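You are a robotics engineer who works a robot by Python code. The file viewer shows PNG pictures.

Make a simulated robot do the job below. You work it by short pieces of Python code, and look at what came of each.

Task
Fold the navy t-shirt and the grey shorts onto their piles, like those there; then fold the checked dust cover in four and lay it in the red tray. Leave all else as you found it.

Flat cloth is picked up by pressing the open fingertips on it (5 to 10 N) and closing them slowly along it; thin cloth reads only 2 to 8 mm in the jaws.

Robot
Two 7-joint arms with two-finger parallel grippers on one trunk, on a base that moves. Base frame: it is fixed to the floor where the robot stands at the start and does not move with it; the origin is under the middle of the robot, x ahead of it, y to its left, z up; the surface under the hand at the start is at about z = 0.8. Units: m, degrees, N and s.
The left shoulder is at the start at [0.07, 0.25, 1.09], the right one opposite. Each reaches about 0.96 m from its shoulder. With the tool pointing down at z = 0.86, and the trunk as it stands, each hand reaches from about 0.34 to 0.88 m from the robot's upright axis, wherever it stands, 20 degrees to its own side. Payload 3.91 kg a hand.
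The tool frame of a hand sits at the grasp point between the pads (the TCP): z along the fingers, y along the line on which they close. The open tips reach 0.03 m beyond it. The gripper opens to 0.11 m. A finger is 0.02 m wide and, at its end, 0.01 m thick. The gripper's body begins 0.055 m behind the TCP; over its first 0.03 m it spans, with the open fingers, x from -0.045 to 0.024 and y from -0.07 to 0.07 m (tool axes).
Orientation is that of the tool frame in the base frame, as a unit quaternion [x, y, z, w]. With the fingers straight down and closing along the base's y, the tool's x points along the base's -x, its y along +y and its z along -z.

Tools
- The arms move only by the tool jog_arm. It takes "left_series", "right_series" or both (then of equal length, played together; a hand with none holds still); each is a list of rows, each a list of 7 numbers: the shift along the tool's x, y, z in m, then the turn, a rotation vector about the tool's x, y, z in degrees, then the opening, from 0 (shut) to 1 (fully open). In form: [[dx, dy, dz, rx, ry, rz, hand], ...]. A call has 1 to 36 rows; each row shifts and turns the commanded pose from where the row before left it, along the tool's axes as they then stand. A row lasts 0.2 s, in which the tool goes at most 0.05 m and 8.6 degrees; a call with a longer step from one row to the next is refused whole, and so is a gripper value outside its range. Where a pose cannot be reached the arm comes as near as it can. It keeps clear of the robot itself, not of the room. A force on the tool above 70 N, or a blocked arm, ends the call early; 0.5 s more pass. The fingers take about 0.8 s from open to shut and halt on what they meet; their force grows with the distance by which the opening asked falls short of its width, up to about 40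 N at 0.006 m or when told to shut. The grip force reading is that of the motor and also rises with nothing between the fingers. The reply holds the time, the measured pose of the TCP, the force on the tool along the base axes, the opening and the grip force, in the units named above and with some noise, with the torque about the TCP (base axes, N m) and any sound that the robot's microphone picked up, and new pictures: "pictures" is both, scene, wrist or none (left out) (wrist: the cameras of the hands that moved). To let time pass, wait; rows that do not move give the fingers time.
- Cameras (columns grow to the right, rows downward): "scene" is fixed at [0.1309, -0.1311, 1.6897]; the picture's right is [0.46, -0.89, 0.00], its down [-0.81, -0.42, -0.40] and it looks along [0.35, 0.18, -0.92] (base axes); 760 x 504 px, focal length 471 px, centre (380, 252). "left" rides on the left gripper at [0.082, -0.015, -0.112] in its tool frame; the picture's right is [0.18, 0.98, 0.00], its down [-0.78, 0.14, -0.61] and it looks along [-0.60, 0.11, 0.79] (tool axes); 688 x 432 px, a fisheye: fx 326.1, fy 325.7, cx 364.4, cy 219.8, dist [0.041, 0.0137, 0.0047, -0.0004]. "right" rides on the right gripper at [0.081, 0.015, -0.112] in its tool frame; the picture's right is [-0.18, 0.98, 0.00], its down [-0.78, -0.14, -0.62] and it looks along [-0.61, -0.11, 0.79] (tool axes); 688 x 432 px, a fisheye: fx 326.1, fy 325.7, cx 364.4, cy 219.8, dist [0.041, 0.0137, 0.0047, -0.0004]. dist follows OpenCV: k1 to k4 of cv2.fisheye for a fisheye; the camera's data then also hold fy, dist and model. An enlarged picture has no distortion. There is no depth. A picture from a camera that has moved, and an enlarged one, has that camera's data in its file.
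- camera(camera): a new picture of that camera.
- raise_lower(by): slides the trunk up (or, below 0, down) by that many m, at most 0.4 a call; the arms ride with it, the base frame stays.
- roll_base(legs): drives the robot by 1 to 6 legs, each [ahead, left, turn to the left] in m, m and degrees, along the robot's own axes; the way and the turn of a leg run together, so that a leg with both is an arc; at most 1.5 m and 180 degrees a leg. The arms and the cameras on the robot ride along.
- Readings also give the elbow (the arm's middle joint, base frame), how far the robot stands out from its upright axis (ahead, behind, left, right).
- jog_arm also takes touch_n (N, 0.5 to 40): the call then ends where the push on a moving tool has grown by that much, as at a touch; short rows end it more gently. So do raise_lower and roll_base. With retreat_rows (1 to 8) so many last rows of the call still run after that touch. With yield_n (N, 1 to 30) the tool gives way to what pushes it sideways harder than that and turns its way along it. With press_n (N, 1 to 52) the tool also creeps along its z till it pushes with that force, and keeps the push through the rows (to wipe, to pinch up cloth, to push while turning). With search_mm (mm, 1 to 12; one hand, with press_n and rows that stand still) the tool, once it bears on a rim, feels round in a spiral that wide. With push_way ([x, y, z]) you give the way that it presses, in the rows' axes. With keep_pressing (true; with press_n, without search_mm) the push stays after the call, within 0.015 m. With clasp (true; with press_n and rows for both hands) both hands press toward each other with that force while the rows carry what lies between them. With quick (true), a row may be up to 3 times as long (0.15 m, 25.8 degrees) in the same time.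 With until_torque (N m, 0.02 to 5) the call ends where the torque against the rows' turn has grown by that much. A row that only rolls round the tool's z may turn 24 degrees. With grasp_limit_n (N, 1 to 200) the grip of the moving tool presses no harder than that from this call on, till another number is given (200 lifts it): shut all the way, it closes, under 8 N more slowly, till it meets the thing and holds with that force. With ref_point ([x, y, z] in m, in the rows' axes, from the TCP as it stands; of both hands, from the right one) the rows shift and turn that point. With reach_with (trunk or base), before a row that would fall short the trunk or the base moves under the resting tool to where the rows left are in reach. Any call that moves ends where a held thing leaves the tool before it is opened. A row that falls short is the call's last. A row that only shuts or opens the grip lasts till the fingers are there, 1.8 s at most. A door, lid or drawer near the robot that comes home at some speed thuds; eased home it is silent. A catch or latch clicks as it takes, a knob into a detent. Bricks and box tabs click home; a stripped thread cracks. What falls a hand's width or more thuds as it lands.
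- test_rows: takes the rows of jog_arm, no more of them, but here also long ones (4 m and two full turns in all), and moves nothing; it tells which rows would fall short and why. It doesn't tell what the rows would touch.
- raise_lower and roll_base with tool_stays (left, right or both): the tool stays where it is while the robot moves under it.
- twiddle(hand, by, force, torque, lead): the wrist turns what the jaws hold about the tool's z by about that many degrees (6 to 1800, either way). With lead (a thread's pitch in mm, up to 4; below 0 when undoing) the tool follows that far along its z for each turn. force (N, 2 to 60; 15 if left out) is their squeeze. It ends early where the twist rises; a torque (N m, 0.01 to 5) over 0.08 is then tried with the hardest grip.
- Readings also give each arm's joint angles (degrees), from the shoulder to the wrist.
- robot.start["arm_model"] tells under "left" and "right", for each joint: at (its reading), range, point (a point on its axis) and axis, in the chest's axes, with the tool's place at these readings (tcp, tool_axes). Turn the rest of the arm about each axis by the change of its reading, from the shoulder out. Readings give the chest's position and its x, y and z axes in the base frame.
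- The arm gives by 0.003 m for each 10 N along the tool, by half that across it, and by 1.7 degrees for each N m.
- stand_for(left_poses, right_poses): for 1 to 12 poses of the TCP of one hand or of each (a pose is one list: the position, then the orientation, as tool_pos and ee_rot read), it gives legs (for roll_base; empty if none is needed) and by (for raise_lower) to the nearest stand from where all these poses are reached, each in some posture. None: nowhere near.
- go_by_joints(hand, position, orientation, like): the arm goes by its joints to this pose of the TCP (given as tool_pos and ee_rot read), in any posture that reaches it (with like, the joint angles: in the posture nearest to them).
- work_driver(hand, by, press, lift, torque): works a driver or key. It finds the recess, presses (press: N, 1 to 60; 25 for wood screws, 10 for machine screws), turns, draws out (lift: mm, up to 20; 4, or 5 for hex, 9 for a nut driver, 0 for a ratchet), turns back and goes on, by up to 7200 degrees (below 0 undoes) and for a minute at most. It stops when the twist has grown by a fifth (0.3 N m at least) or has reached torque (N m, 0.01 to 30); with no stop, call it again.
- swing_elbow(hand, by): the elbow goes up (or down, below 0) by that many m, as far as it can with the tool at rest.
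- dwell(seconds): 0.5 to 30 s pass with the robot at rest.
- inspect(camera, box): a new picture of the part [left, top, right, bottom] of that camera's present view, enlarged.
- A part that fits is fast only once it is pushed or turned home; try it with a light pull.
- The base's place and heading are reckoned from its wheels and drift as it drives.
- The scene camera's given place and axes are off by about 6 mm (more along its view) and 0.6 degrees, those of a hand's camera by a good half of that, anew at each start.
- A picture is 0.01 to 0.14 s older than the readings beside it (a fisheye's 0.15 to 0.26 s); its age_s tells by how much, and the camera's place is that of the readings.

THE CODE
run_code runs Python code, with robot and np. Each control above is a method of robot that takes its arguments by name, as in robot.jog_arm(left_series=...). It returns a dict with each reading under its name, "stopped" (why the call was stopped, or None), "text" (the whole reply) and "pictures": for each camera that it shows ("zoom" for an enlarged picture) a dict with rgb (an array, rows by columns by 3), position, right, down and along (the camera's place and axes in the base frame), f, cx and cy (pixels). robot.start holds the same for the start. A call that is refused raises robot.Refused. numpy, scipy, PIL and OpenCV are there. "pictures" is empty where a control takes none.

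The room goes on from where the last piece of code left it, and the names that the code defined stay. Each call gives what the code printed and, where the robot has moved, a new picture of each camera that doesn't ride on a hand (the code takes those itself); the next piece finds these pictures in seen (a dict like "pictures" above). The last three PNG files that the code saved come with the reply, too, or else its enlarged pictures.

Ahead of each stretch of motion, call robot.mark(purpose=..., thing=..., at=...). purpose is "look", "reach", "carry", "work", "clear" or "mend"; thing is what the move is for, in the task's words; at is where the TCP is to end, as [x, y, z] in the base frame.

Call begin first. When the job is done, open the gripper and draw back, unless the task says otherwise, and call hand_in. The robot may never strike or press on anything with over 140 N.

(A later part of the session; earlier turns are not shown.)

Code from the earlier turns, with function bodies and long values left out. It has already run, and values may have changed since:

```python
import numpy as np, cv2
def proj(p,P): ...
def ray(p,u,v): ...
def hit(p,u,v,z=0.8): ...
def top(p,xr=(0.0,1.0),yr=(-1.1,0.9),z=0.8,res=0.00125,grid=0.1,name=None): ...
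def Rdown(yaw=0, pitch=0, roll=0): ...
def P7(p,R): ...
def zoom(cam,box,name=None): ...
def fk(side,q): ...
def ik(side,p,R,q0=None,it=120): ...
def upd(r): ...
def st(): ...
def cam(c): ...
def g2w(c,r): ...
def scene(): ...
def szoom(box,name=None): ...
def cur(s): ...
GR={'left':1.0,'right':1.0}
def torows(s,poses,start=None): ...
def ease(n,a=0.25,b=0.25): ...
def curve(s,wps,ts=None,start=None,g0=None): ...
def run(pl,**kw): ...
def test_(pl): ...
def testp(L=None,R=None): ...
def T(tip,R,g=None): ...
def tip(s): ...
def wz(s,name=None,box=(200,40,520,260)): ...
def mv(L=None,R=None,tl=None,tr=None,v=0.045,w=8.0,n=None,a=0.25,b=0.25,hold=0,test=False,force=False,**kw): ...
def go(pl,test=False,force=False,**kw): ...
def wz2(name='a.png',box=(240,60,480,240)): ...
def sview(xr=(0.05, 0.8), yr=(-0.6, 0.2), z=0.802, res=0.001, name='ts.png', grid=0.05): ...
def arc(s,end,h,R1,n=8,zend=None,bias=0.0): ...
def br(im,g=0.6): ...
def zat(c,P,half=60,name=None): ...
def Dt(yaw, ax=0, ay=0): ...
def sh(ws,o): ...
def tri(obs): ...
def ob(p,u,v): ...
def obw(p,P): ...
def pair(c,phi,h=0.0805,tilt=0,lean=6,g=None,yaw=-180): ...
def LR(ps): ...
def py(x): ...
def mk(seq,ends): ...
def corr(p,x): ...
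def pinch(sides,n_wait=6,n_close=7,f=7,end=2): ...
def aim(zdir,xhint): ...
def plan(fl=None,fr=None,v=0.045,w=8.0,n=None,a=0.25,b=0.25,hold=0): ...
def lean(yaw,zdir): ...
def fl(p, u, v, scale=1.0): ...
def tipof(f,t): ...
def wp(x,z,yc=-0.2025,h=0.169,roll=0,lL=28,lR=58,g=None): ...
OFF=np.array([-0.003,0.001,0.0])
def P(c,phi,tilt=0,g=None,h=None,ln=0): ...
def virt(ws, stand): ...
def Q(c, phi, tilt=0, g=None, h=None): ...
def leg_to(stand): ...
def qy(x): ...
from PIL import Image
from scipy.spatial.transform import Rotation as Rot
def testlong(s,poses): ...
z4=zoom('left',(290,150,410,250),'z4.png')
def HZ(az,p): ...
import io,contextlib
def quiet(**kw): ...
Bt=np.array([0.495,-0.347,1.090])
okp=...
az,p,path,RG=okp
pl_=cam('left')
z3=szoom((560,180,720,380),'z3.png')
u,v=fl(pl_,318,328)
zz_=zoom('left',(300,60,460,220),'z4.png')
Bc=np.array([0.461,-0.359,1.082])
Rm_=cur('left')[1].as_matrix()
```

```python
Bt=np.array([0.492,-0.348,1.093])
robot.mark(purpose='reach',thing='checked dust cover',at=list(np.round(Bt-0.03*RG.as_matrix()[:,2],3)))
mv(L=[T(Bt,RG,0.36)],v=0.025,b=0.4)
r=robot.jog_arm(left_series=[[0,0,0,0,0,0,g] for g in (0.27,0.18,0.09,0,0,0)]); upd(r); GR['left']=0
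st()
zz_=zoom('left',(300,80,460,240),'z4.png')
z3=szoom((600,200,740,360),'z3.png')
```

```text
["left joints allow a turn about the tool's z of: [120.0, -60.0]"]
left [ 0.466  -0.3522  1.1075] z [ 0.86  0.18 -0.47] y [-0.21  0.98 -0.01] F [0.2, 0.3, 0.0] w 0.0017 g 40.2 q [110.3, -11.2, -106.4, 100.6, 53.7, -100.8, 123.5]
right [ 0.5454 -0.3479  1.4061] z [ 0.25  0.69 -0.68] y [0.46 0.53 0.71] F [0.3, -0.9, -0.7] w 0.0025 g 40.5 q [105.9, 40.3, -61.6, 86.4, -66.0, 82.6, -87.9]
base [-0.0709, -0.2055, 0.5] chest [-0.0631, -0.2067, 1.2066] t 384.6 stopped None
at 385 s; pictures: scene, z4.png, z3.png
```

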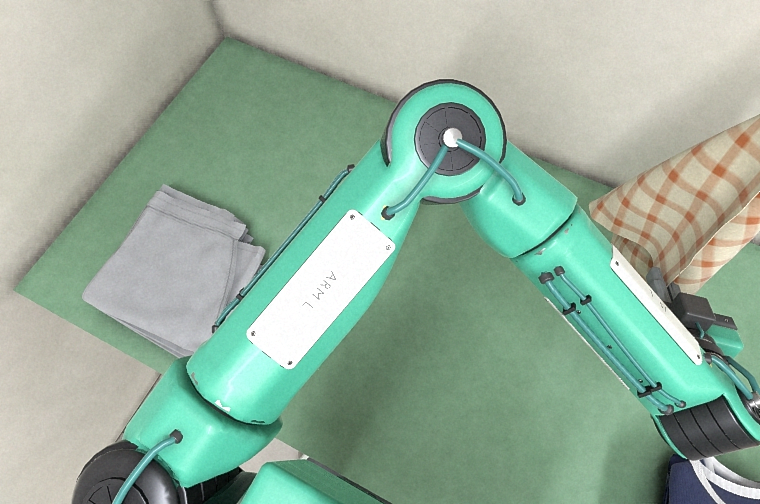

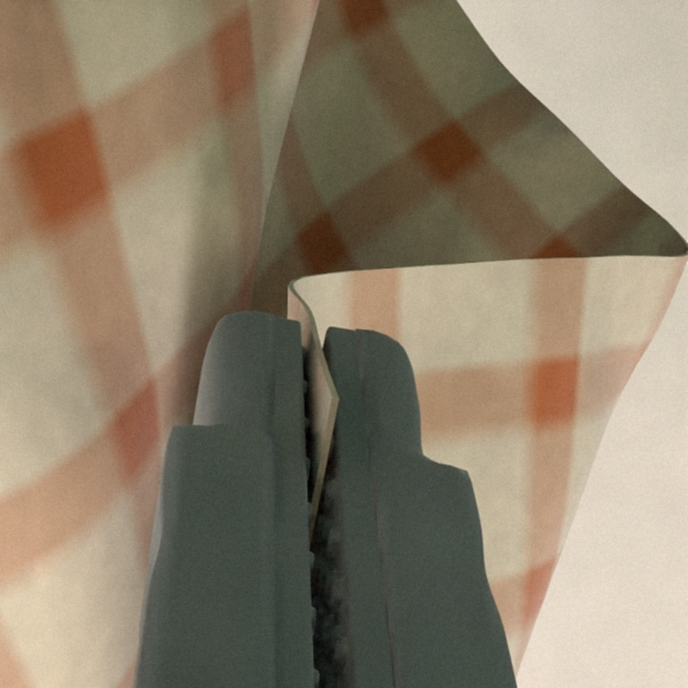

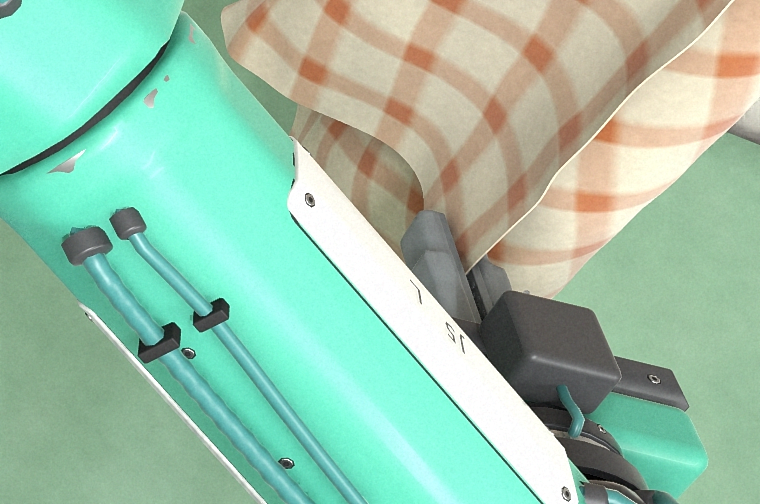

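```python
tl0=tip('left'); tr0=tip('right')
RL=lean(-90,[0.1,-0.15,-0.98]); RR=lean(-90,[0.1,0.62,-0.78])
Lw=[T([0.47,-0.265,1.12],HZ(-25,35)),T([0.495,-0.155,1.175],HZ(-65,52)),T([0.545,-0.075,1.24],HZ(-85,70)),T([0.57,-0.062,1.26],RL)]
Rw=[T([0.556,-0.33,1.37],lean(-55,[0.22,0.69,-0.68])),T([0.56,-0.336,1.335],lean(-75,[0.17,0.68,-0.7])),T([0.566,-0.345,1.285],lean(-88,[0.12,0.64,-0.76])),T([0.57,-0.348,1.26],RR)]
for a,b in zip(Lw,Rw):
    ta=a[0]+0.03*a[1].as_matrix()[:,2]; tb=b[0]+0.03*b[1].as_matrix()[:,2]; print(np.linalg.norm(ta-tb))
tt=[0.3,0.58,0.84,1.0]
try:
    print(mv(L=Lw,R=Rw,tl=tt,tr=tt,test=True,v=0.03,w=6))
except Exception as e: print('E',e)
```

```text
0.27225172175764106
0.2501719408726726
0.27452868702560024
0.286
26 rows: every row is in reach
True
at 385 s; pictures: scene
```

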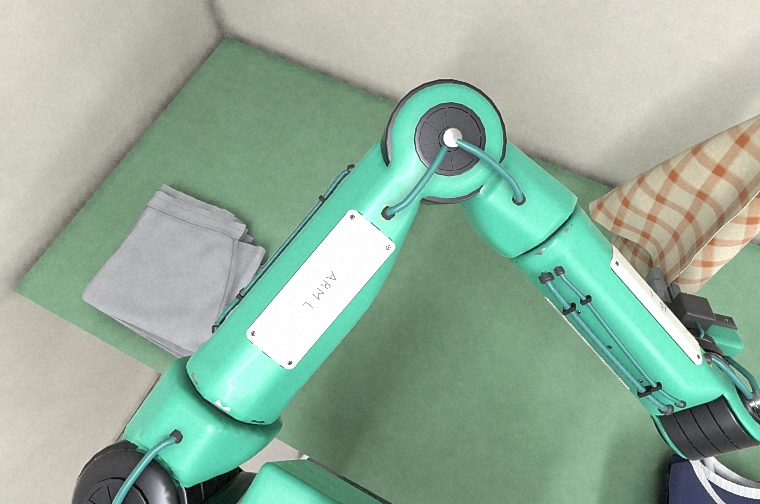

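```python
Lw=[T([0.47,-0.265,1.125],HZ(-25,35)),T([0.495,-0.155,1.19],HZ(-65,52)),T([0.545,-0.075,1.255],HZ(-85,70)),T([0.57,-0.062,1.275],RL)]
Rw=[T([0.556,-0.33,1.38],lean(-55,[0.22,0.69,-0.68])),T([0.56,-0.336,1.355],lean(-75,[0.17,0.68,-0.7])),T([0.566,-0.345,1.305],lean(-88,[0.12,0.64,-0.76])),T([0.57,-0.348,1.275],RR)]
robot.mark(purpose='work',thing='checked dust cover',at=list(np.round(Lw[-1][0],3)))
mv(L=Lw,R=Rw,tl=tt,tr=tt,v=0.03,w=6,b=0.4)
robot.dwell(seconds=2.0)
st()
pl_=cam('left'); pr_=cam('right')
Image.fromarray(np.hstack([pl_['rgb'][::-1,::-1],pr_['rgb'][::-1,::-1]])).save('a.png')
```

```text
["left joints allow a turn about the tool's z of: [130.0, -230.0]", "right joints allow a turn about the tool's z of: [240.0, -130.0]"]
left [ 0.5675 -0.0568  1.304 ] z [ 0.1  -0.15 -0.98] y [1.   0.01 0.1 ] F [-0.3, -0.3, -0.5] w 0.0017 g 40.3 q [125.2, 30.1, -101.9, 79.6, 119.9, -91.3, -40.9]
right [ 0.5669 -0.3646  1.2993] z [ 0.1   0.62 -0.78] y [ 0.99 -0.04  0.1 ] F [0.9, -0.6, 1.4] w 0.0025 g 40.6 q [103.0, 42.8, -72.6, 86.1, -61.2, 83.2, -38.7]
base [-0.0709, -0.2055, 0.5] chest [-0.0626, -0.205, 1.2077] t 391.3 stopped None
at 394 s; pictures: scene, a.png
```

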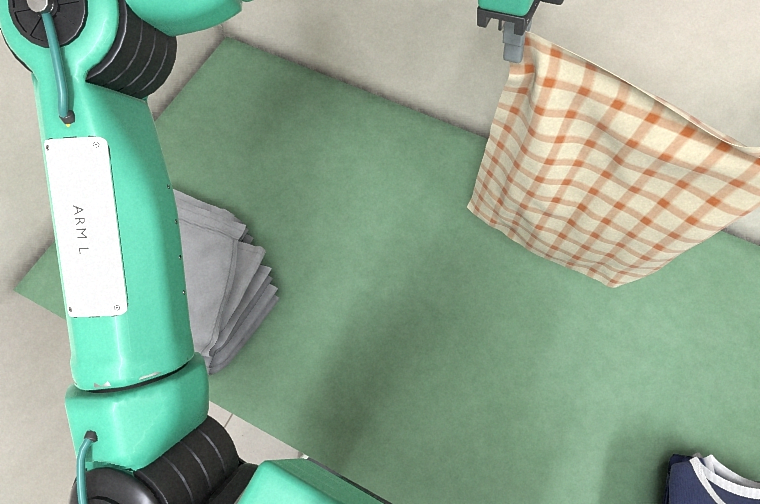

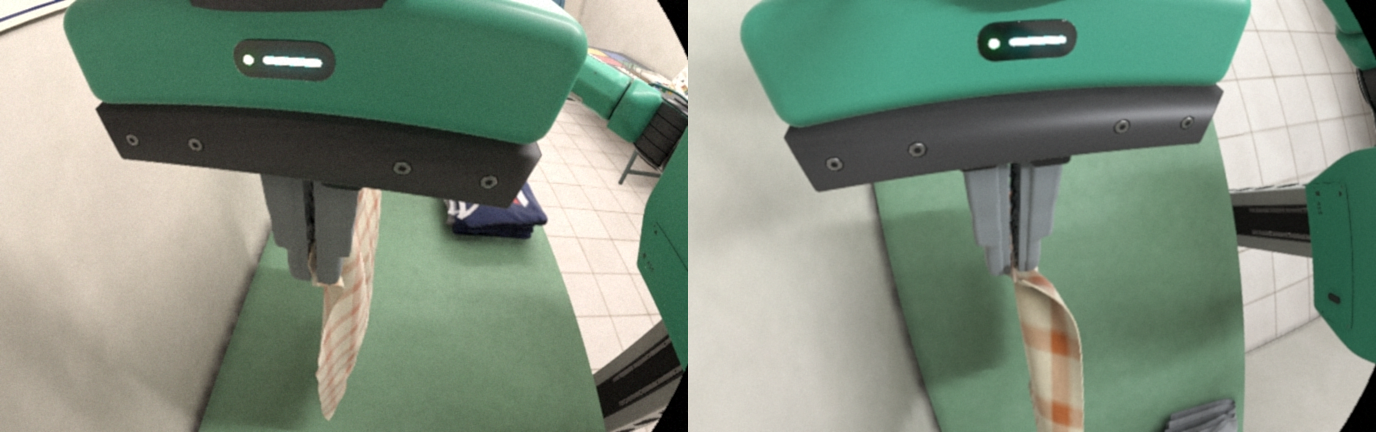

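```python
z3=szoom((440,10,760,310),'z3.png')
ps_=scene()
u,v=fl(pl_,328,418)
print(tri([ob(pl_,u,v),ob(ps_,468,207)]))
o,d=ob(ps_,617,288); o=np.array(o); d=np.array(d)
for zz in [0.84,0.86,0.88,0.9,0.92]:
    print(np.round(o+d*(zz-o[2])/d[2],3))
print(tip('left'),tip('right'))
```

```text
(array([ 0.59189631, -0.06614429,  0.8650662 ]), [0.0031, 0.0031])
[ 0.579 -0.384  0.84 ]
[ 0.568 -0.378  0.86 ]
[ 0.558 -0.371  0.88 ]
[ 0.547 -0.365  0.9  ]
[ 0.536 -0.359  0.92 ]
[ 0.57045998 -0.06127535  1.27448374] [ 0.56994691 -0.34611032  1.27587249]
at 394 s; pictures: z3.png
```

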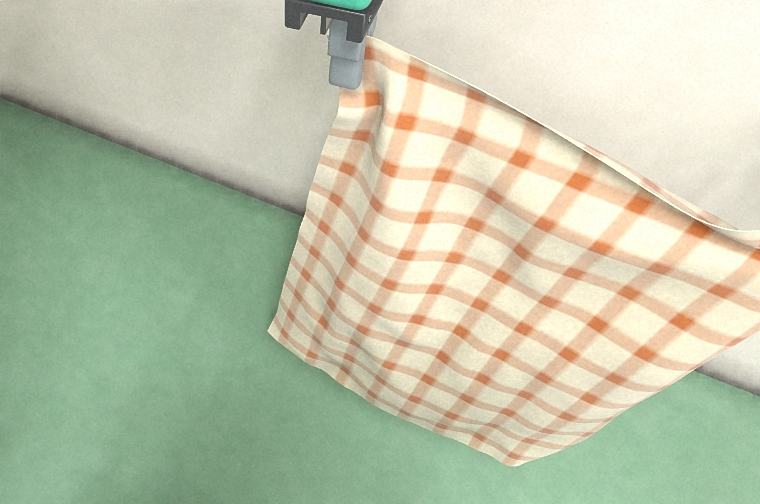

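```python
YL,YR=-0.060,-0.348
def two(x,z,tx=0.1,lr=0.55,yawR=-90,yl=None,yr=None,xr=None,g=None,ll=-0.1):
    return (T([x,YL if yl is None else yl,z],lean(-90,[tx,ll,-1]),g), T([x if xr is None else xr,YR if yr is None else yr,z],lean(yawR,[tx,lr,-1]),g))
ph1=[two(0.595,1.24,0.15,0.75),two(0.57,1.2,0.2,0.7),two(0.47,1.125,0.25,0.65),two(0.385,1.055,0.2,0.6),two(0.345,1.02,0.05,0.6)]
ph2=[two(0.40,0.995,-0.25,0.6),two(0.45,0.945,-0.5,0.6,-100),two(0.49,0.885,-0.7,0.55,-110),two(0.515,0.825,-0.8,0.5,-115)]
L_,R_=[p[0] for p in ph1+ph2],[p[1] for p in ph1+ph2]
print(quiet(L=L_[:5],R=R_[:5]))
print(quiet(L=L_,R=R_))
```

```text
(True, '11 rows: every row is in reach\n')
(True, '21 rows: every row is in reach\n')
at 394 s; pictures: scene
```

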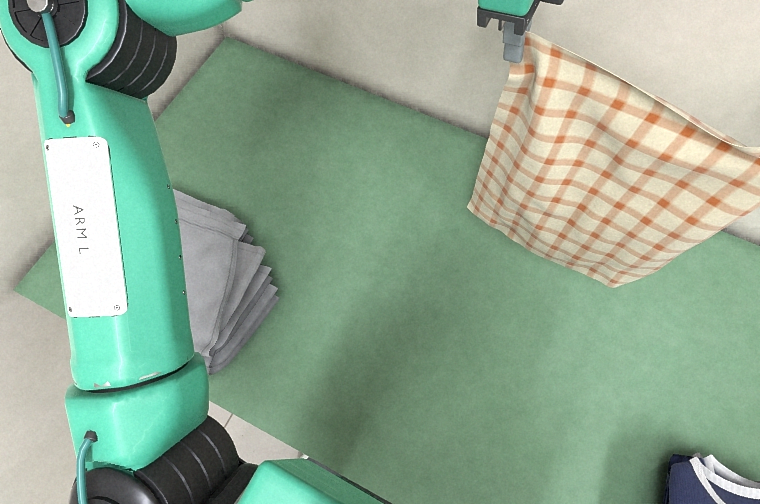

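```python
robot.mark(purpose='work',thing='checked dust cover',at=list(np.round(L_[4][0],3)))
mv(L=L_[:5],R=R_[:5],v=0.024,b=0.3)
st()
pl_=cam('left'); pr_=cam('right')
Image.fromarray(np.hstack([pl_['rgb'][::-1,::-1],pr_['rgb'][::-1,::-1]])).save('a.png')
```

```text
["left joints allow a turn about the tool's z of: [160.0, -190.0]", "right joints allow a turn about the tool's z of: [190.0, -150.0]"]
left [ 0.3431 -0.057   1.0499] z [ 0.05 -0.1  -0.99] y [ 1.   -0.    0.05] F [-0.1, -0.5, -0.4] w 0.0017 g 39.9 q [117.6, 44.3, -114.1, 133.6, 99.2, -67.8, -6.5]
right [ 0.3439 -0.3644  1.0448] z [ 0.04  0.51 -0.86] y [ 1.   -0.01  0.05] F [0.8, -0.3, 1.6] w 0.0025 g 40.2 q [86.4, 64.8, -85.6, 135.9, -82.7, 61.6, -20.7]
base [-0.0709, -0.2055, 0.5] chest [-0.064, -0.2054, 1.207] t 398.2 stopped None
at 398 s; pictures: scene, a.png
```

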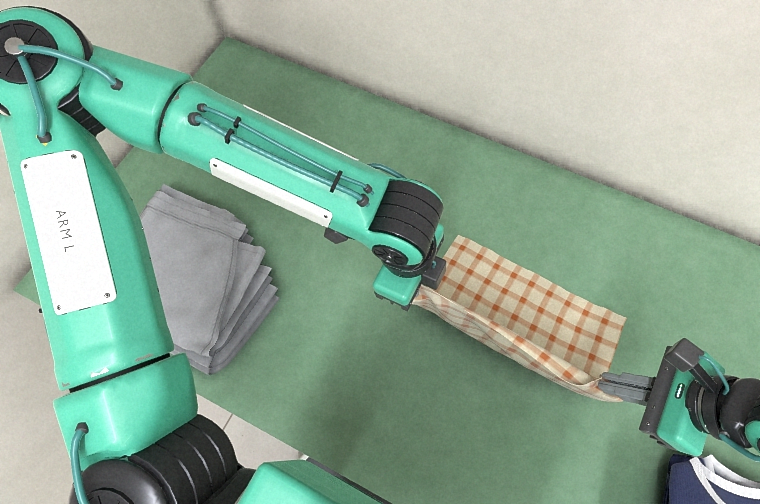

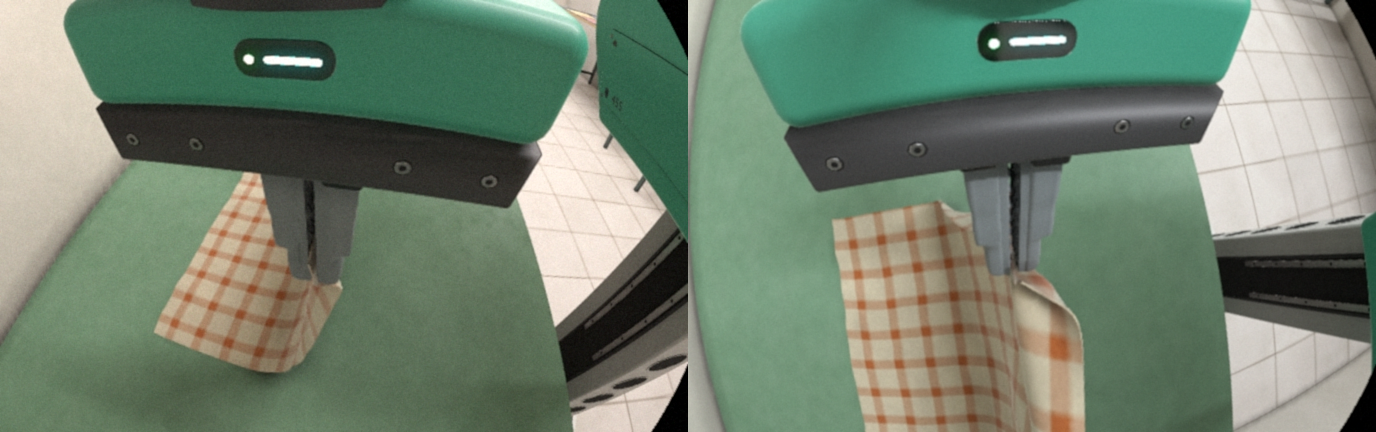

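```python
ps_=scene()
print('C scene',hit(ps_,458,235,0.802),' left cam',hit(pl_,*fl(pl_,155,332),0.802))
print('D scene',hit(ps_,627,318,0.802),' right cam',hit(pr_,*fl(pr_,833-688,220),0.802))
print(tip('left'),tip('right'))
a,b=wz2('a.png',(260,60,460,240))
sview((0.25,0.7),(-0.45,0.05))
```

```text
C scene [ 0.56040209 -0.07245367  0.802     ]  left cam [ 0.5601832  -0.06390137  0.802     ]
D scene [ 0.54960578 -0.43009029  0.802     ]  right cam [ 0.54908909 -0.41931052  0.802     ]
[ 0.34461614 -0.06005387  1.02009438] [ 0.34523234 -0.34895265  1.01911724]
at 398 s; pictures: a.png, ts.png
```

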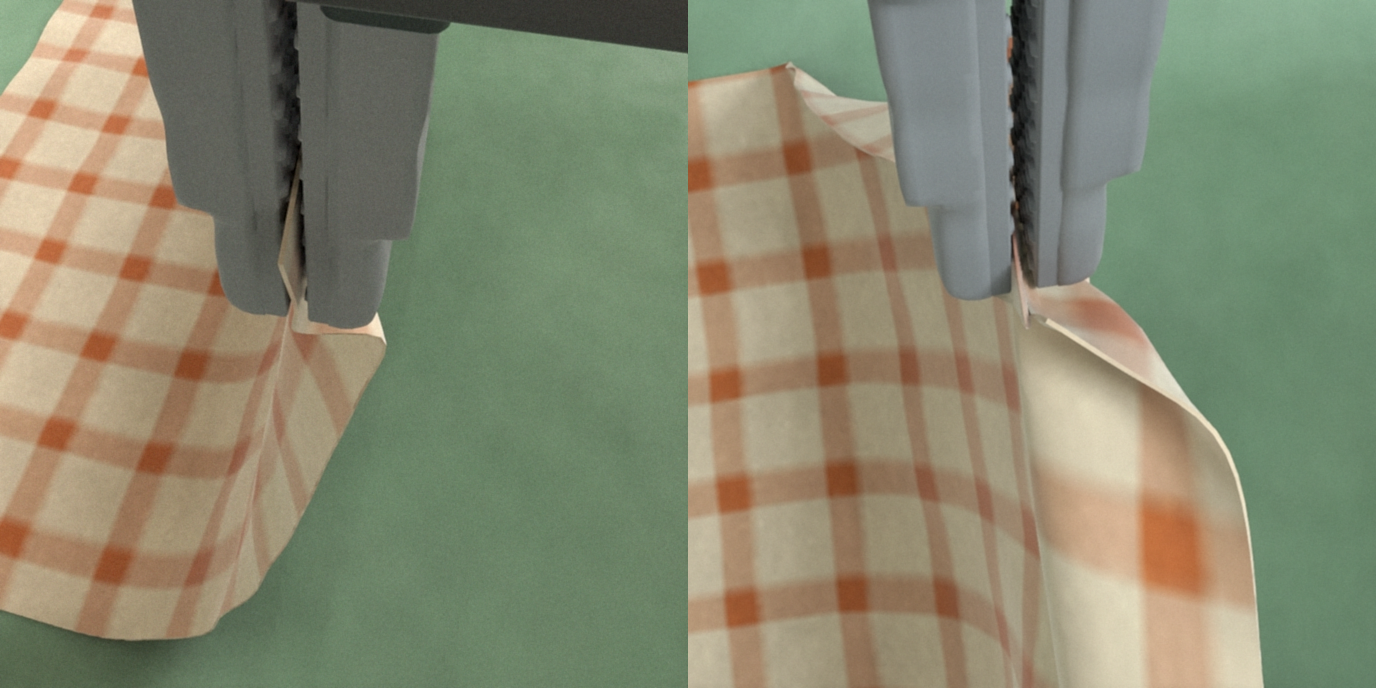

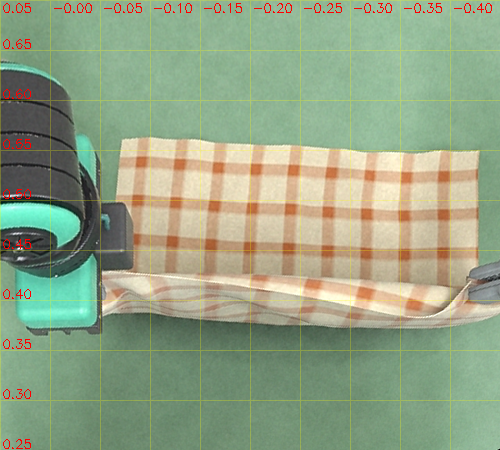

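```python
OFF=np.array([-0.003,0.010,0.0]) if isinstance(OFF,np.ndarray) else [-0.003,0.010,0.0]
L2=[T([0.405,-0.066,0.993],lean(-90,[-0.25,-0.05,-1])),T([0.46,-0.072,0.94],lean(-90,[-0.5,0,-1])),T([0.502,-0.077,0.878],lean(-90,[-0.7,0.05,-1])),T([0.524,-0.079,0.824],lean(-92,[-0.8,0.1,-1]))]
R2=[T([0.398,-0.356,0.988],lean(-100,[-0.15,0.5,-1])),T([0.447,-0.362,0.935],lean(-112,[-0.25,0.4,-1])),T([0.485,-0.367,0.872],lean(-124,[-0.25,0.3,-1])),T([0.505,-0.369,0.816],lean(-135,[-0.2,0.2,-1]))]
tt=[0.27,0.53,0.79,1]
robot.mark(purpose='work',thing='checked dust cover',at=list(np.round(L2[-1][0],3)))
mv(L=L2,R=R2,tl=tt,tr=tt,v=0.022,b=0.35)
st()
a,b=wz2('a.png',(220,20,500,260))
sview((0.25,0.7),(-0.5,0.0))
```

```text
["left joints allow a turn about the tool's z of: [120.0, -230.0]", "right joints allow a turn about the tool's z of: [170.0, -170.0]"]
left [ 0.543  -0.0802  0.8472] z [-0.62  0.08 -0.78] y [ 0.78 -0.   -0.63] F [-0.1, -0.1, -0.1] w 0.0017 g 39.6 q [84.7, 11.2, -118.3, 54.7, 123.9, -96.3, -54.3]
right [ 0.5109 -0.3752  0.8441] z [-0.19  0.19 -0.96] y [ 0.68 -0.68 -0.27] F [1.2, -0.5, 3.6] w 0.0025 g 39.8 q [78.9, 39.0, -100.3, 91.1, -83.1, 70.9, 4.7]
base [-0.0709, -0.2055, 0.5] chest [-0.0618, -0.2056, 1.2067] t 402.4 stopped None
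at 402 s; pictures: scene, a.png, ts.png
```

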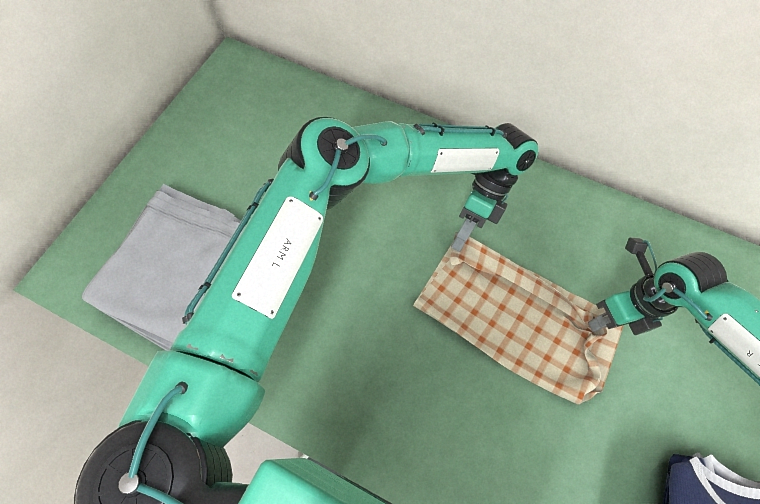

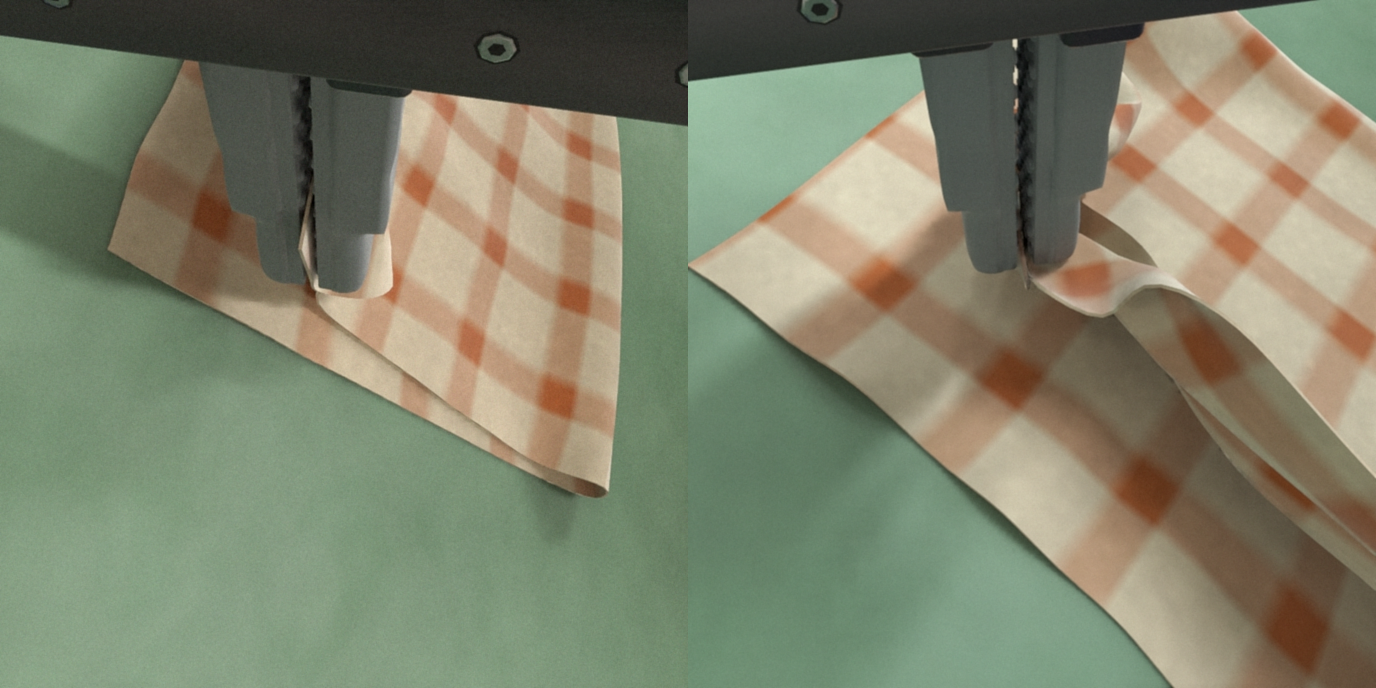

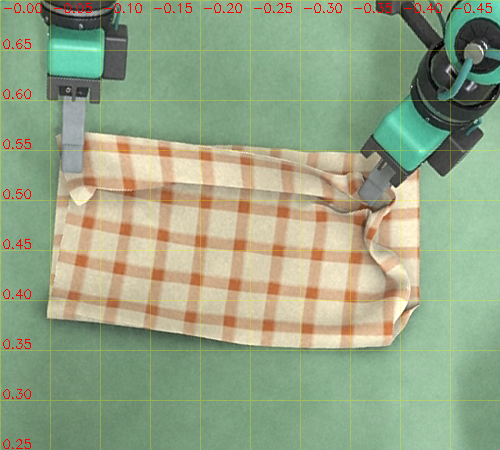

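```python
z3=szoom((555,280,645,380),'z3.png')
z4=zoom('right',(310,110,410,210)); Image.fromarray(z4['rgb'][::-1,::-1]).save('z4.png')
pr_=cam('right'); pl_=cam('left'); Image.fromarray(np.hstack([pl_['rgb'][::-1,::-1],pr_['rgb'][::-1,::-1]])).save('a.png')
```

```text
at 402 s; pictures: z3.png, z4.png, a.png
```

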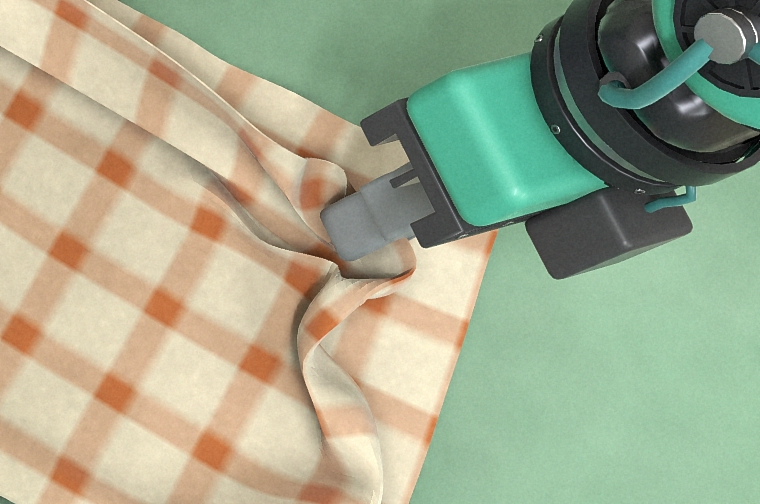

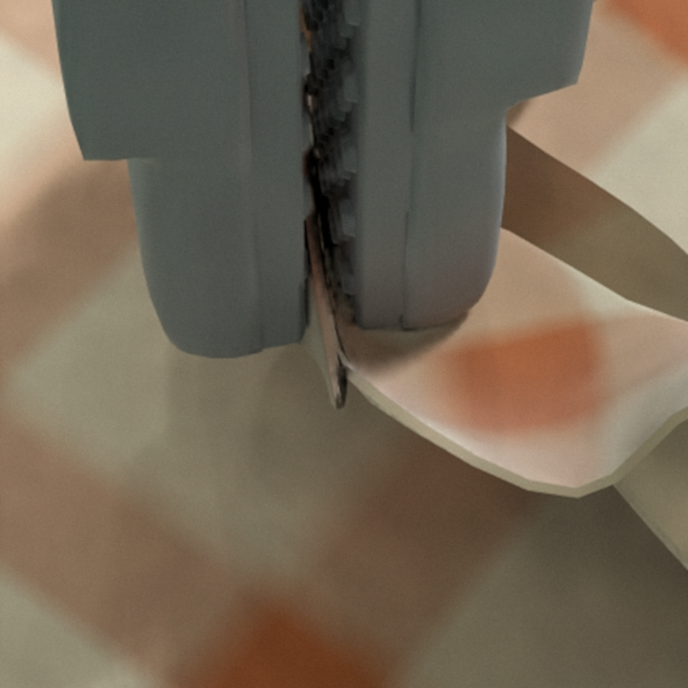

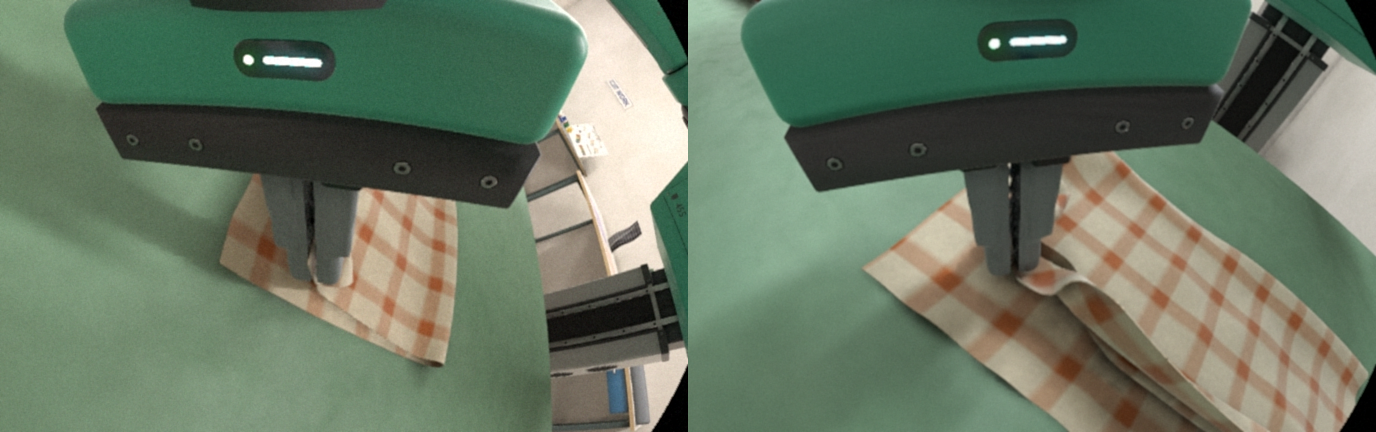

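```python
robot.mark(purpose='work',thing='checked dust cover',at=[0.525,-0.392,0.845])
mv(R=[T([0.518,-0.385,0.818],lean(-135,[-0.3,0.3,-1]))],v=0.008)
st()
a,b=wz2('a.png',(220,20,500,260))
sview((0.25,0.7),(-0.5,0.0))
```

```text
["right joints allow a turn about the tool's z of: [180.0, -160.0]"]
left [ 0.5424 -0.0822  0.8469] z [-0.63  0.07 -0.77] y [ 0.78 -0.   -0.63] F [-0.7, -4.4, -0.4] w 0.0017 g 40.4 q [84.5, 11.0, -118.1, 54.3, 124.3, -96.6, -54.6]
right [ 0.5261 -0.3919  0.846 ] z [-0.28  0.29 -0.92] y [ 0.65 -0.65 -0.4 ] F [1.4, 3.7, 3.9] w 0.0025 g 40.0 q [76.8, 39.5, -97.2, 84.1, -74.6, 73.7, -4.7]
base [-0.0709, -0.2055, 0.5] chest [-0.062, -0.2057, 1.2067] t 403.6 stopped None
at 404 s; pictures: scene, a.png, ts.png
```

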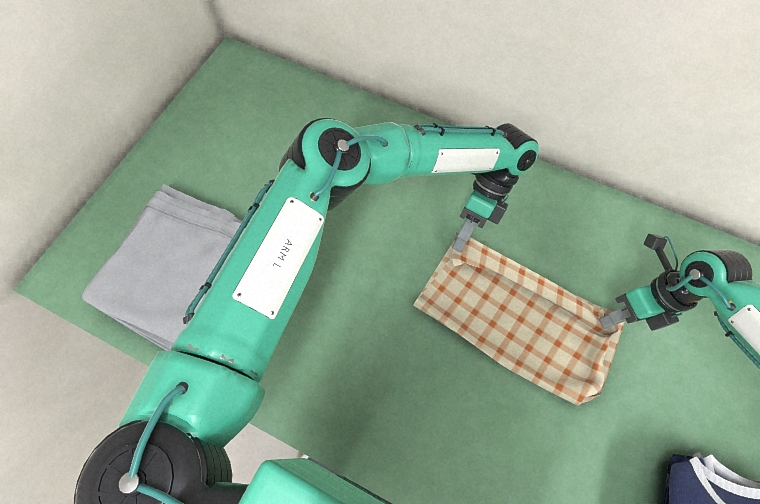

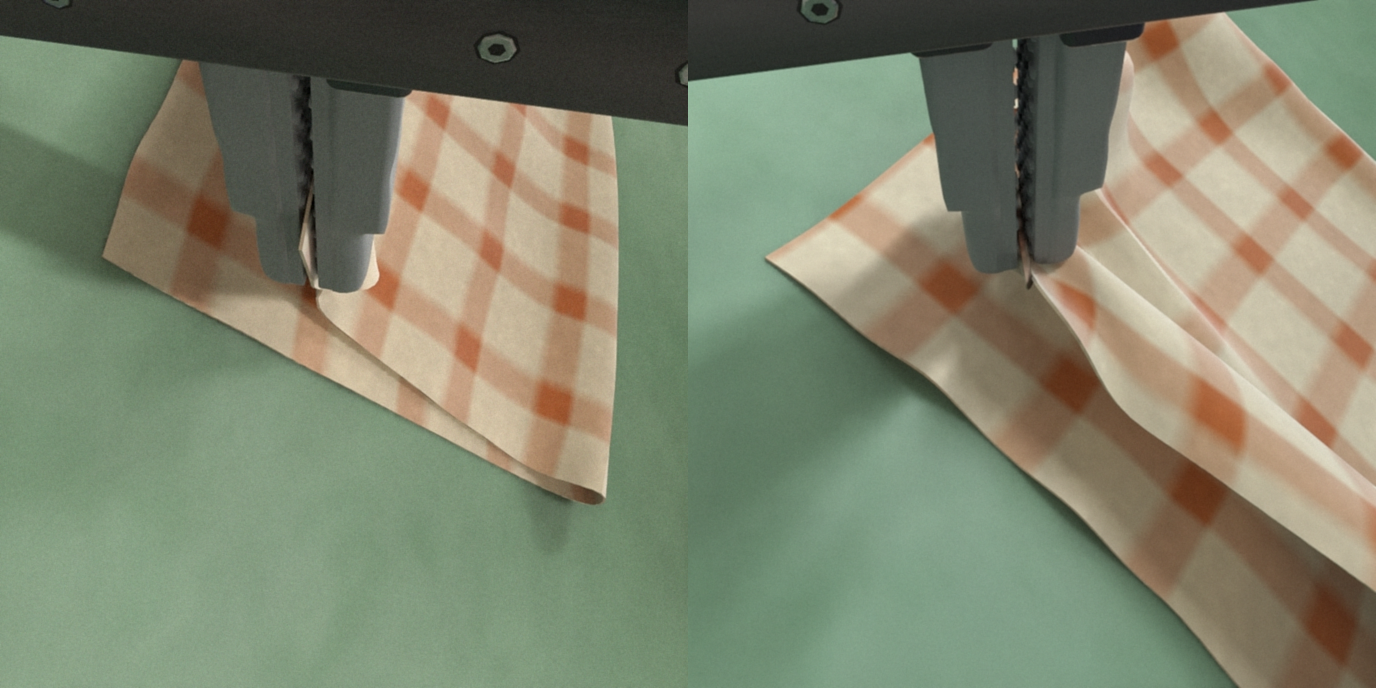

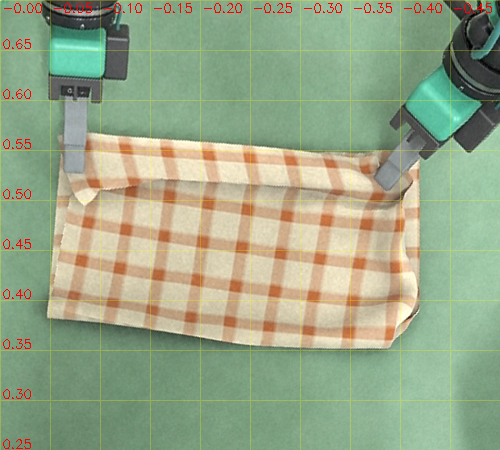

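```python
Lb=[T([0.49,-0.076,0.925],lean(-92,[-0.7,0,-1])),T([0.42,-0.069,0.992],lean(-92,[-0.45,-0.05,-1])),T([0.35,-0.062,0.995],lean(-92,[-0.3,-0.05,-1])),T([0.305,-0.058,0.965],lean(-92,[-0.25,-0.05,-1]))]
Rb=[T([0.478,-0.377,0.92],lean(-125,[-0.3,0.4,-1])),T([0.408,-0.369,0.987],lean(-112,[-0.3,0.5,-1])),T([0.338,-0.362,0.99],lean(-103,[-0.25,0.55,-1])),T([0.293,-0.358,0.963],lean(-100,[-0.25,0.55,-1]))]
tt=[0.33,0.62,0.84,1]
ok,tx=quiet(L=Lb,R=Rb,tl=tt,tr=tt); print(ok,tx)
if ok is True:
    robot.mark(purpose='mend',thing='checked dust cover',at=list(np.round(Lb[-1][0],3)))
    mv(L=Lb,R=Rb,tl=tt,tr=tt,v=0.025,b=0.35)
    st()
    pl_=cam('left'); pr_=cam('right'); Image.fromarray(np.hstack([pl_['rgb'][::-1,::-1],pr_['rgb'][::-1,::-1]])).save('a.png')
    sview((0.25,0.7),(-0.5,0.0))
```

```text
True 10 rows: every row is in reach

["left joints allow a turn about the tool's z of: [160.0, -200.0]", "right joints allow a turn about the tool's z of: [190.0, -160.0]"]
left [ 0.311  -0.0549  0.9931] z [-0.24 -0.05 -0.97] y [ 0.97 -0.04 -0.24] F [-0.7, -3.4, -0.7] w 0.0017 g 40.1 q [109.5, 41.3, -117.1, 129.4, 108.0, -69.5, -13.8]
right [ 0.2988 -0.3721  0.9882] z [-0.21  0.47 -0.86] y [ 0.95 -0.1  -0.29] F [1.0, 2.6, 2.9] w 0.0025 g 40.2 q [79.9, 64.0, -89.3, 134.4, -76.2, 65.4, -14.5]
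base [-0.0709, -0.2055, 0.5] chest [-0.064, -0.2053, 1.2073] t 407.9 stopped None
at 408 s; pictures: scene, a.png, ts.png
```

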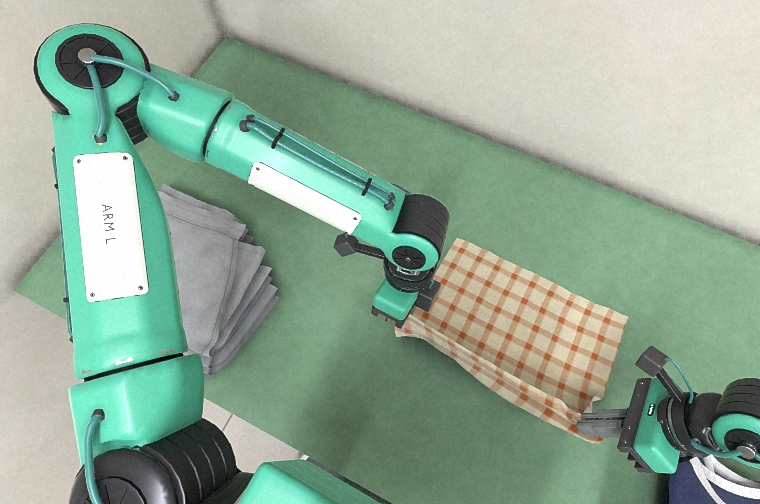

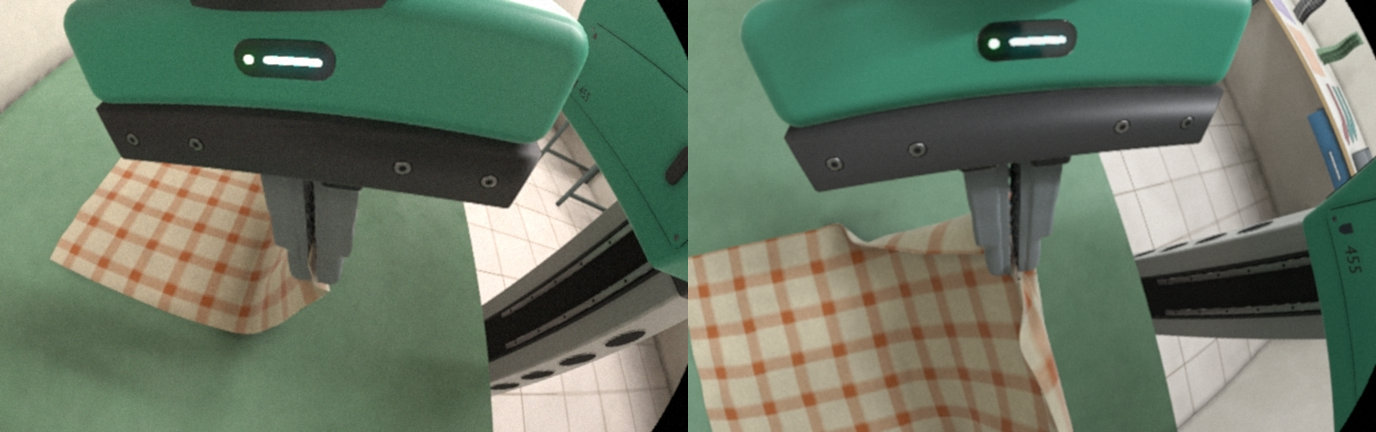

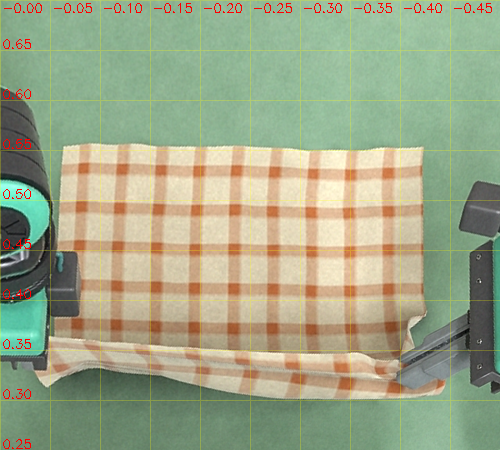

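```python
L2=[T([0.297,-0.058,0.935],lean(-92,[-0.2,0.0,-1])),T([0.325,-0.06,0.94],lean(-93,[-0.2,0.05,-1])),T([0.375,-0.065,0.957],lean(-94,[-0.3,0.1,-1])),T([0.435,-0.07,0.942],lean(-96,[-0.45,0.15,-1])),T([0.49,-0.075,0.89],lean(-98,[-0.65,0.2,-1])),T([0.52,-0.078,0.824],lean(-100,[-0.8,0.25,-1]))]
R2=[T([0.293,-0.359,0.933],lean(-100,[-0.2,0.55,-1])),T([0.322,-0.361,0.938],lean(-103,[-0.2,0.55,-1])),T([0.373,-0.366,0.955],lean(-108,[-0.25,0.5,-1])),T([0.433,-0.372,0.94],lean(-116,[-0.3,0.45,-1])),T([0.489,-0.378,0.887],lean(-126,[-0.3,0.38,-1])),T([0.519,-0.382,0.818],lean(-135,[-0.3,0.3,-1]))]
tt=[0.1,0.19,0.35,0.54,0.77,1]
ok,tx=quiet(L=L2,R=R2,tl=tt,tr=tt); print(ok,tx)
if ok is True:
    robot.mark(purpose='work',thing='checked dust cover',at=list(np.round(L2[-1][0],3)))
    mv(L=L2,R=R2,tl=tt,tr=tt,v=0.02,a=0.1,b=0.3)
    st()
    a,b=wz2('a.png',(220,20,500,260))
    sview((0.25,0.7),(-0.5,0.0))
```

```text
True 10 rows: every row is in reach

["left joints allow a turn about the tool's z of: [110.0, -240.0]", "right joints allow a turn about the tool's z of: [180.0, -160.0]"]
left [ 0.5405 -0.0835  0.849 ] z [-0.61  0.18 -0.77] y [ 0.77 -0.1  -0.63] F [-0.3, -2.7, -0.4] w 0.0017 g 39.5 q [85.2, 8.9, -119.5, 54.6, 120.9, -98.8, -59.5]
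right [ 0.5285 -0.3898  0.8458] z [-0.28  0.28 -0.92] y [ 0.65 -0.65 -0.39] F [1.1, 2.1, 3.8] w 0.0025 g 39.6 q [77.5, 38.9, -98.1, 83.7, -74.4, 73.6, -4.6]
base [-0.0709, -0.2055, 0.5] chest [-0.0621, -0.2055, 1.2065] t 412.7 stopped None
at 413 s; pictures: scene, a.png, ts.png
```

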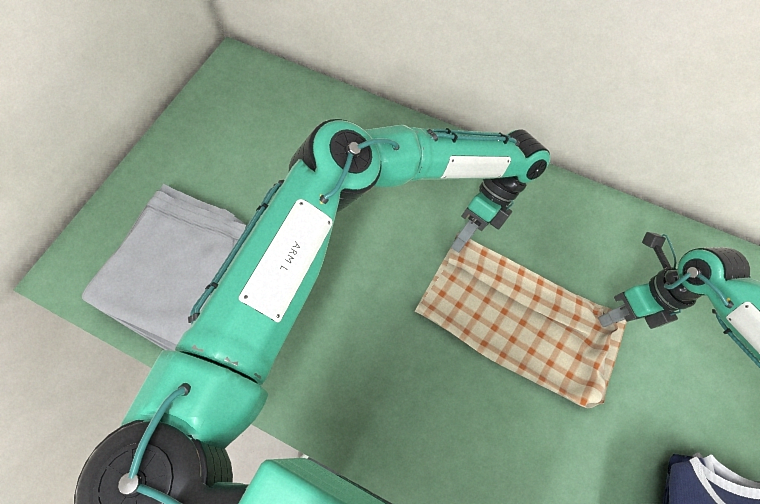

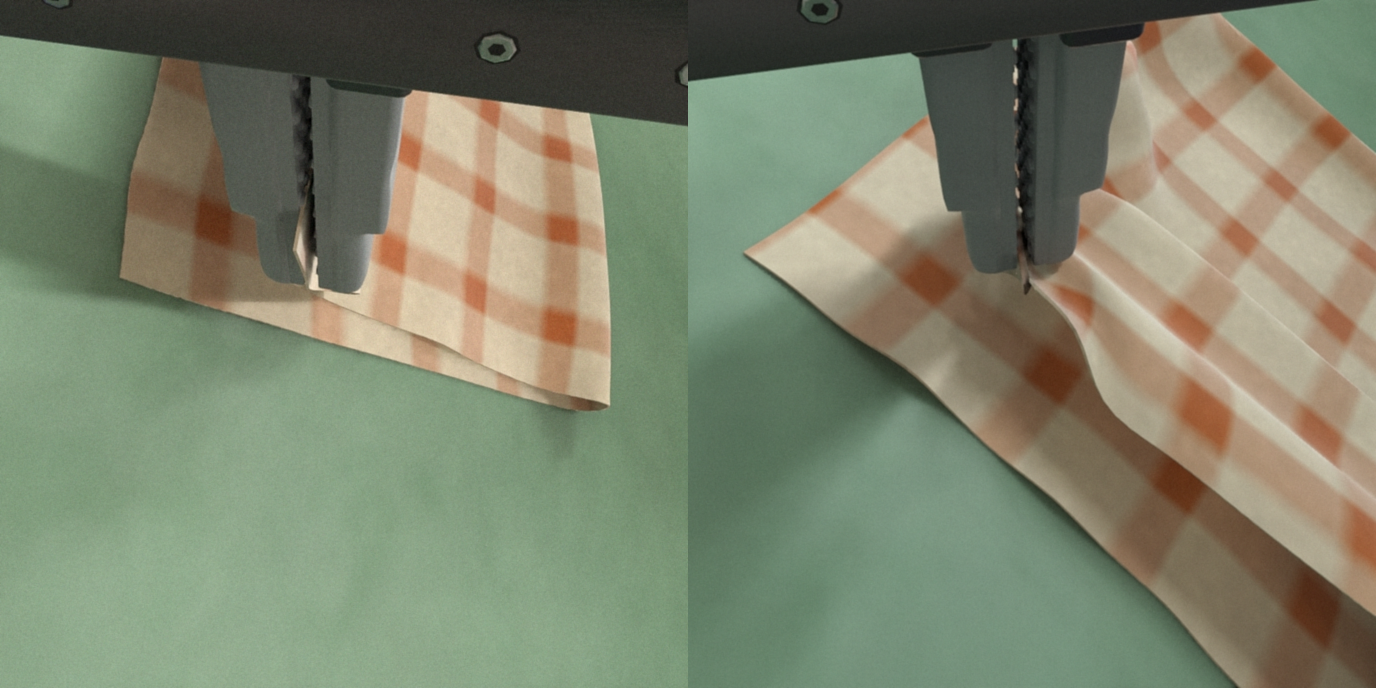

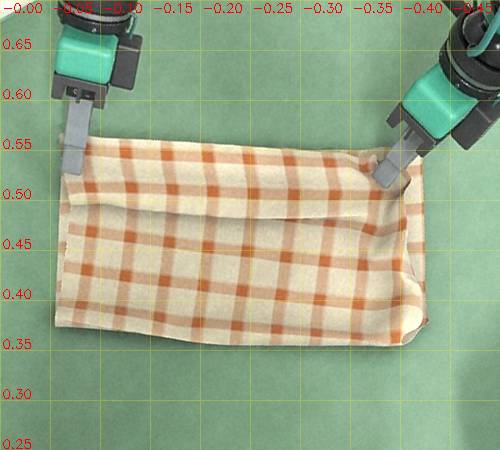

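```python
print('C',hit(a,*fl(a,121,277),0.802),'D',hit(b,*fl(b,745-688,254),0.802))
Lb=[T([0.485,-0.076,0.92],lean(-97,[-0.7,0.15,-1])),T([0.415,-0.069,0.982],lean(-94,[-0.45,0.05,-1])),T([0.335,-0.062,0.975],lean(-92,[-0.3,0.0,-1])),T([0.262,-0.056,0.92],lean(-92,[-0.3,0.0,-1]))]
Rb=[T([0.482,-0.378,0.916],lean(-125,[-0.3,0.4,-1])),T([0.412,-0.371,0.978],lean(-112,[-0.3,0.5,-1])),T([0.333,-0.363,0.973],lean(-103,[-0.3,0.55,-1])),T([0.262,-0.357,0.92],lean(-100,[-0.3,0.55,-1]))]
Lf=[T([0.33,-0.061,0.915],lean(-94,[-0.45,0.1,-1])),T([0.40,-0.067,0.9],lean(-96,[-0.6,0.15,-1])),T([0.47,-0.074,0.868],lean(-98,[-0.72,0.2,-1])),T([0.52,-0.078,0.826],lean(-100,[-0.8,0.25,-1]))]
Rf=[T([0.33,-0.362,0.914],lean(-108,[-0.35,0.5,-1])),T([0.40,-0.369,0.898],lean(-117,[-0.35,0.45,-1])),T([0.47,-0.377,0.864],lean(-127,[-0.35,0.38,-1])),T([0.519,-0.382,0.82],lean(-135,[-0.3,0.3,-1]))]
print(quiet(L=Lb+Lf,R=Rb+Rf))
```

```text
C [ 0.56099562 -0.06110518  0.802     ] D [ 0.56148088 -0.4250478   0.802     ]
(True, '19 rows: every row is in reach\n')
at 413 s; pictures: scene
```

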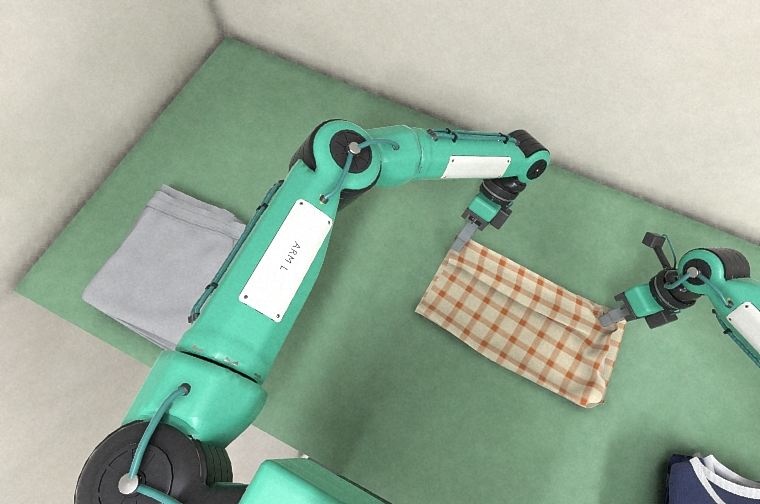

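```python
robot.mark(purpose='mend',thing='checked dust cover',at=list(np.round(Lb[-1][0],3)))
tt=[0.3,0.55,0.77,1]
mv(L=Lb,R=Rb,tl=tt,tr=tt,v=0.028,b=0.3)
st()
pl_=cam('left'); pr_=cam('right'); Image.fromarray(np.hstack([pl_['rgb'][::-1,::-1],pr_['rgb'][::-1,::-1]])).save('a.png')
sview((0.2,0.7),(-0.5,0.0))
```

```text
["left joints allow a turn about the tool's z of: [160.0, -190.0]", "right joints allow a turn about the tool's z of: [190.0, -150.0]"]
left [ 0.2711 -0.055   0.9485] z [-0.29  0.01 -0.96] y [ 0.96 -0.04 -0.29] F [-0.4, -3.4, -0.6] w 0.0017 g 40.0 q [106.2, 37.8, -122.1, 132.8, 102.7, -66.1, -8.0]
right [ 0.2687 -0.3728  0.9447] z [-0.25  0.47 -0.85] y [ 0.94 -0.09 -0.33] F [1.1, 2.6, 2.9] w 0.0025 g 40.1 q [75.1, 64.8, -93.3, 136.4, -81.7, 61.9, -14.5]
base [-0.0709, -0.2055, 0.5] chest [-0.064, -0.2051, 1.2069] t 416.6 stopped None
at 417 s; pictures: scene, a.png, ts.png
```

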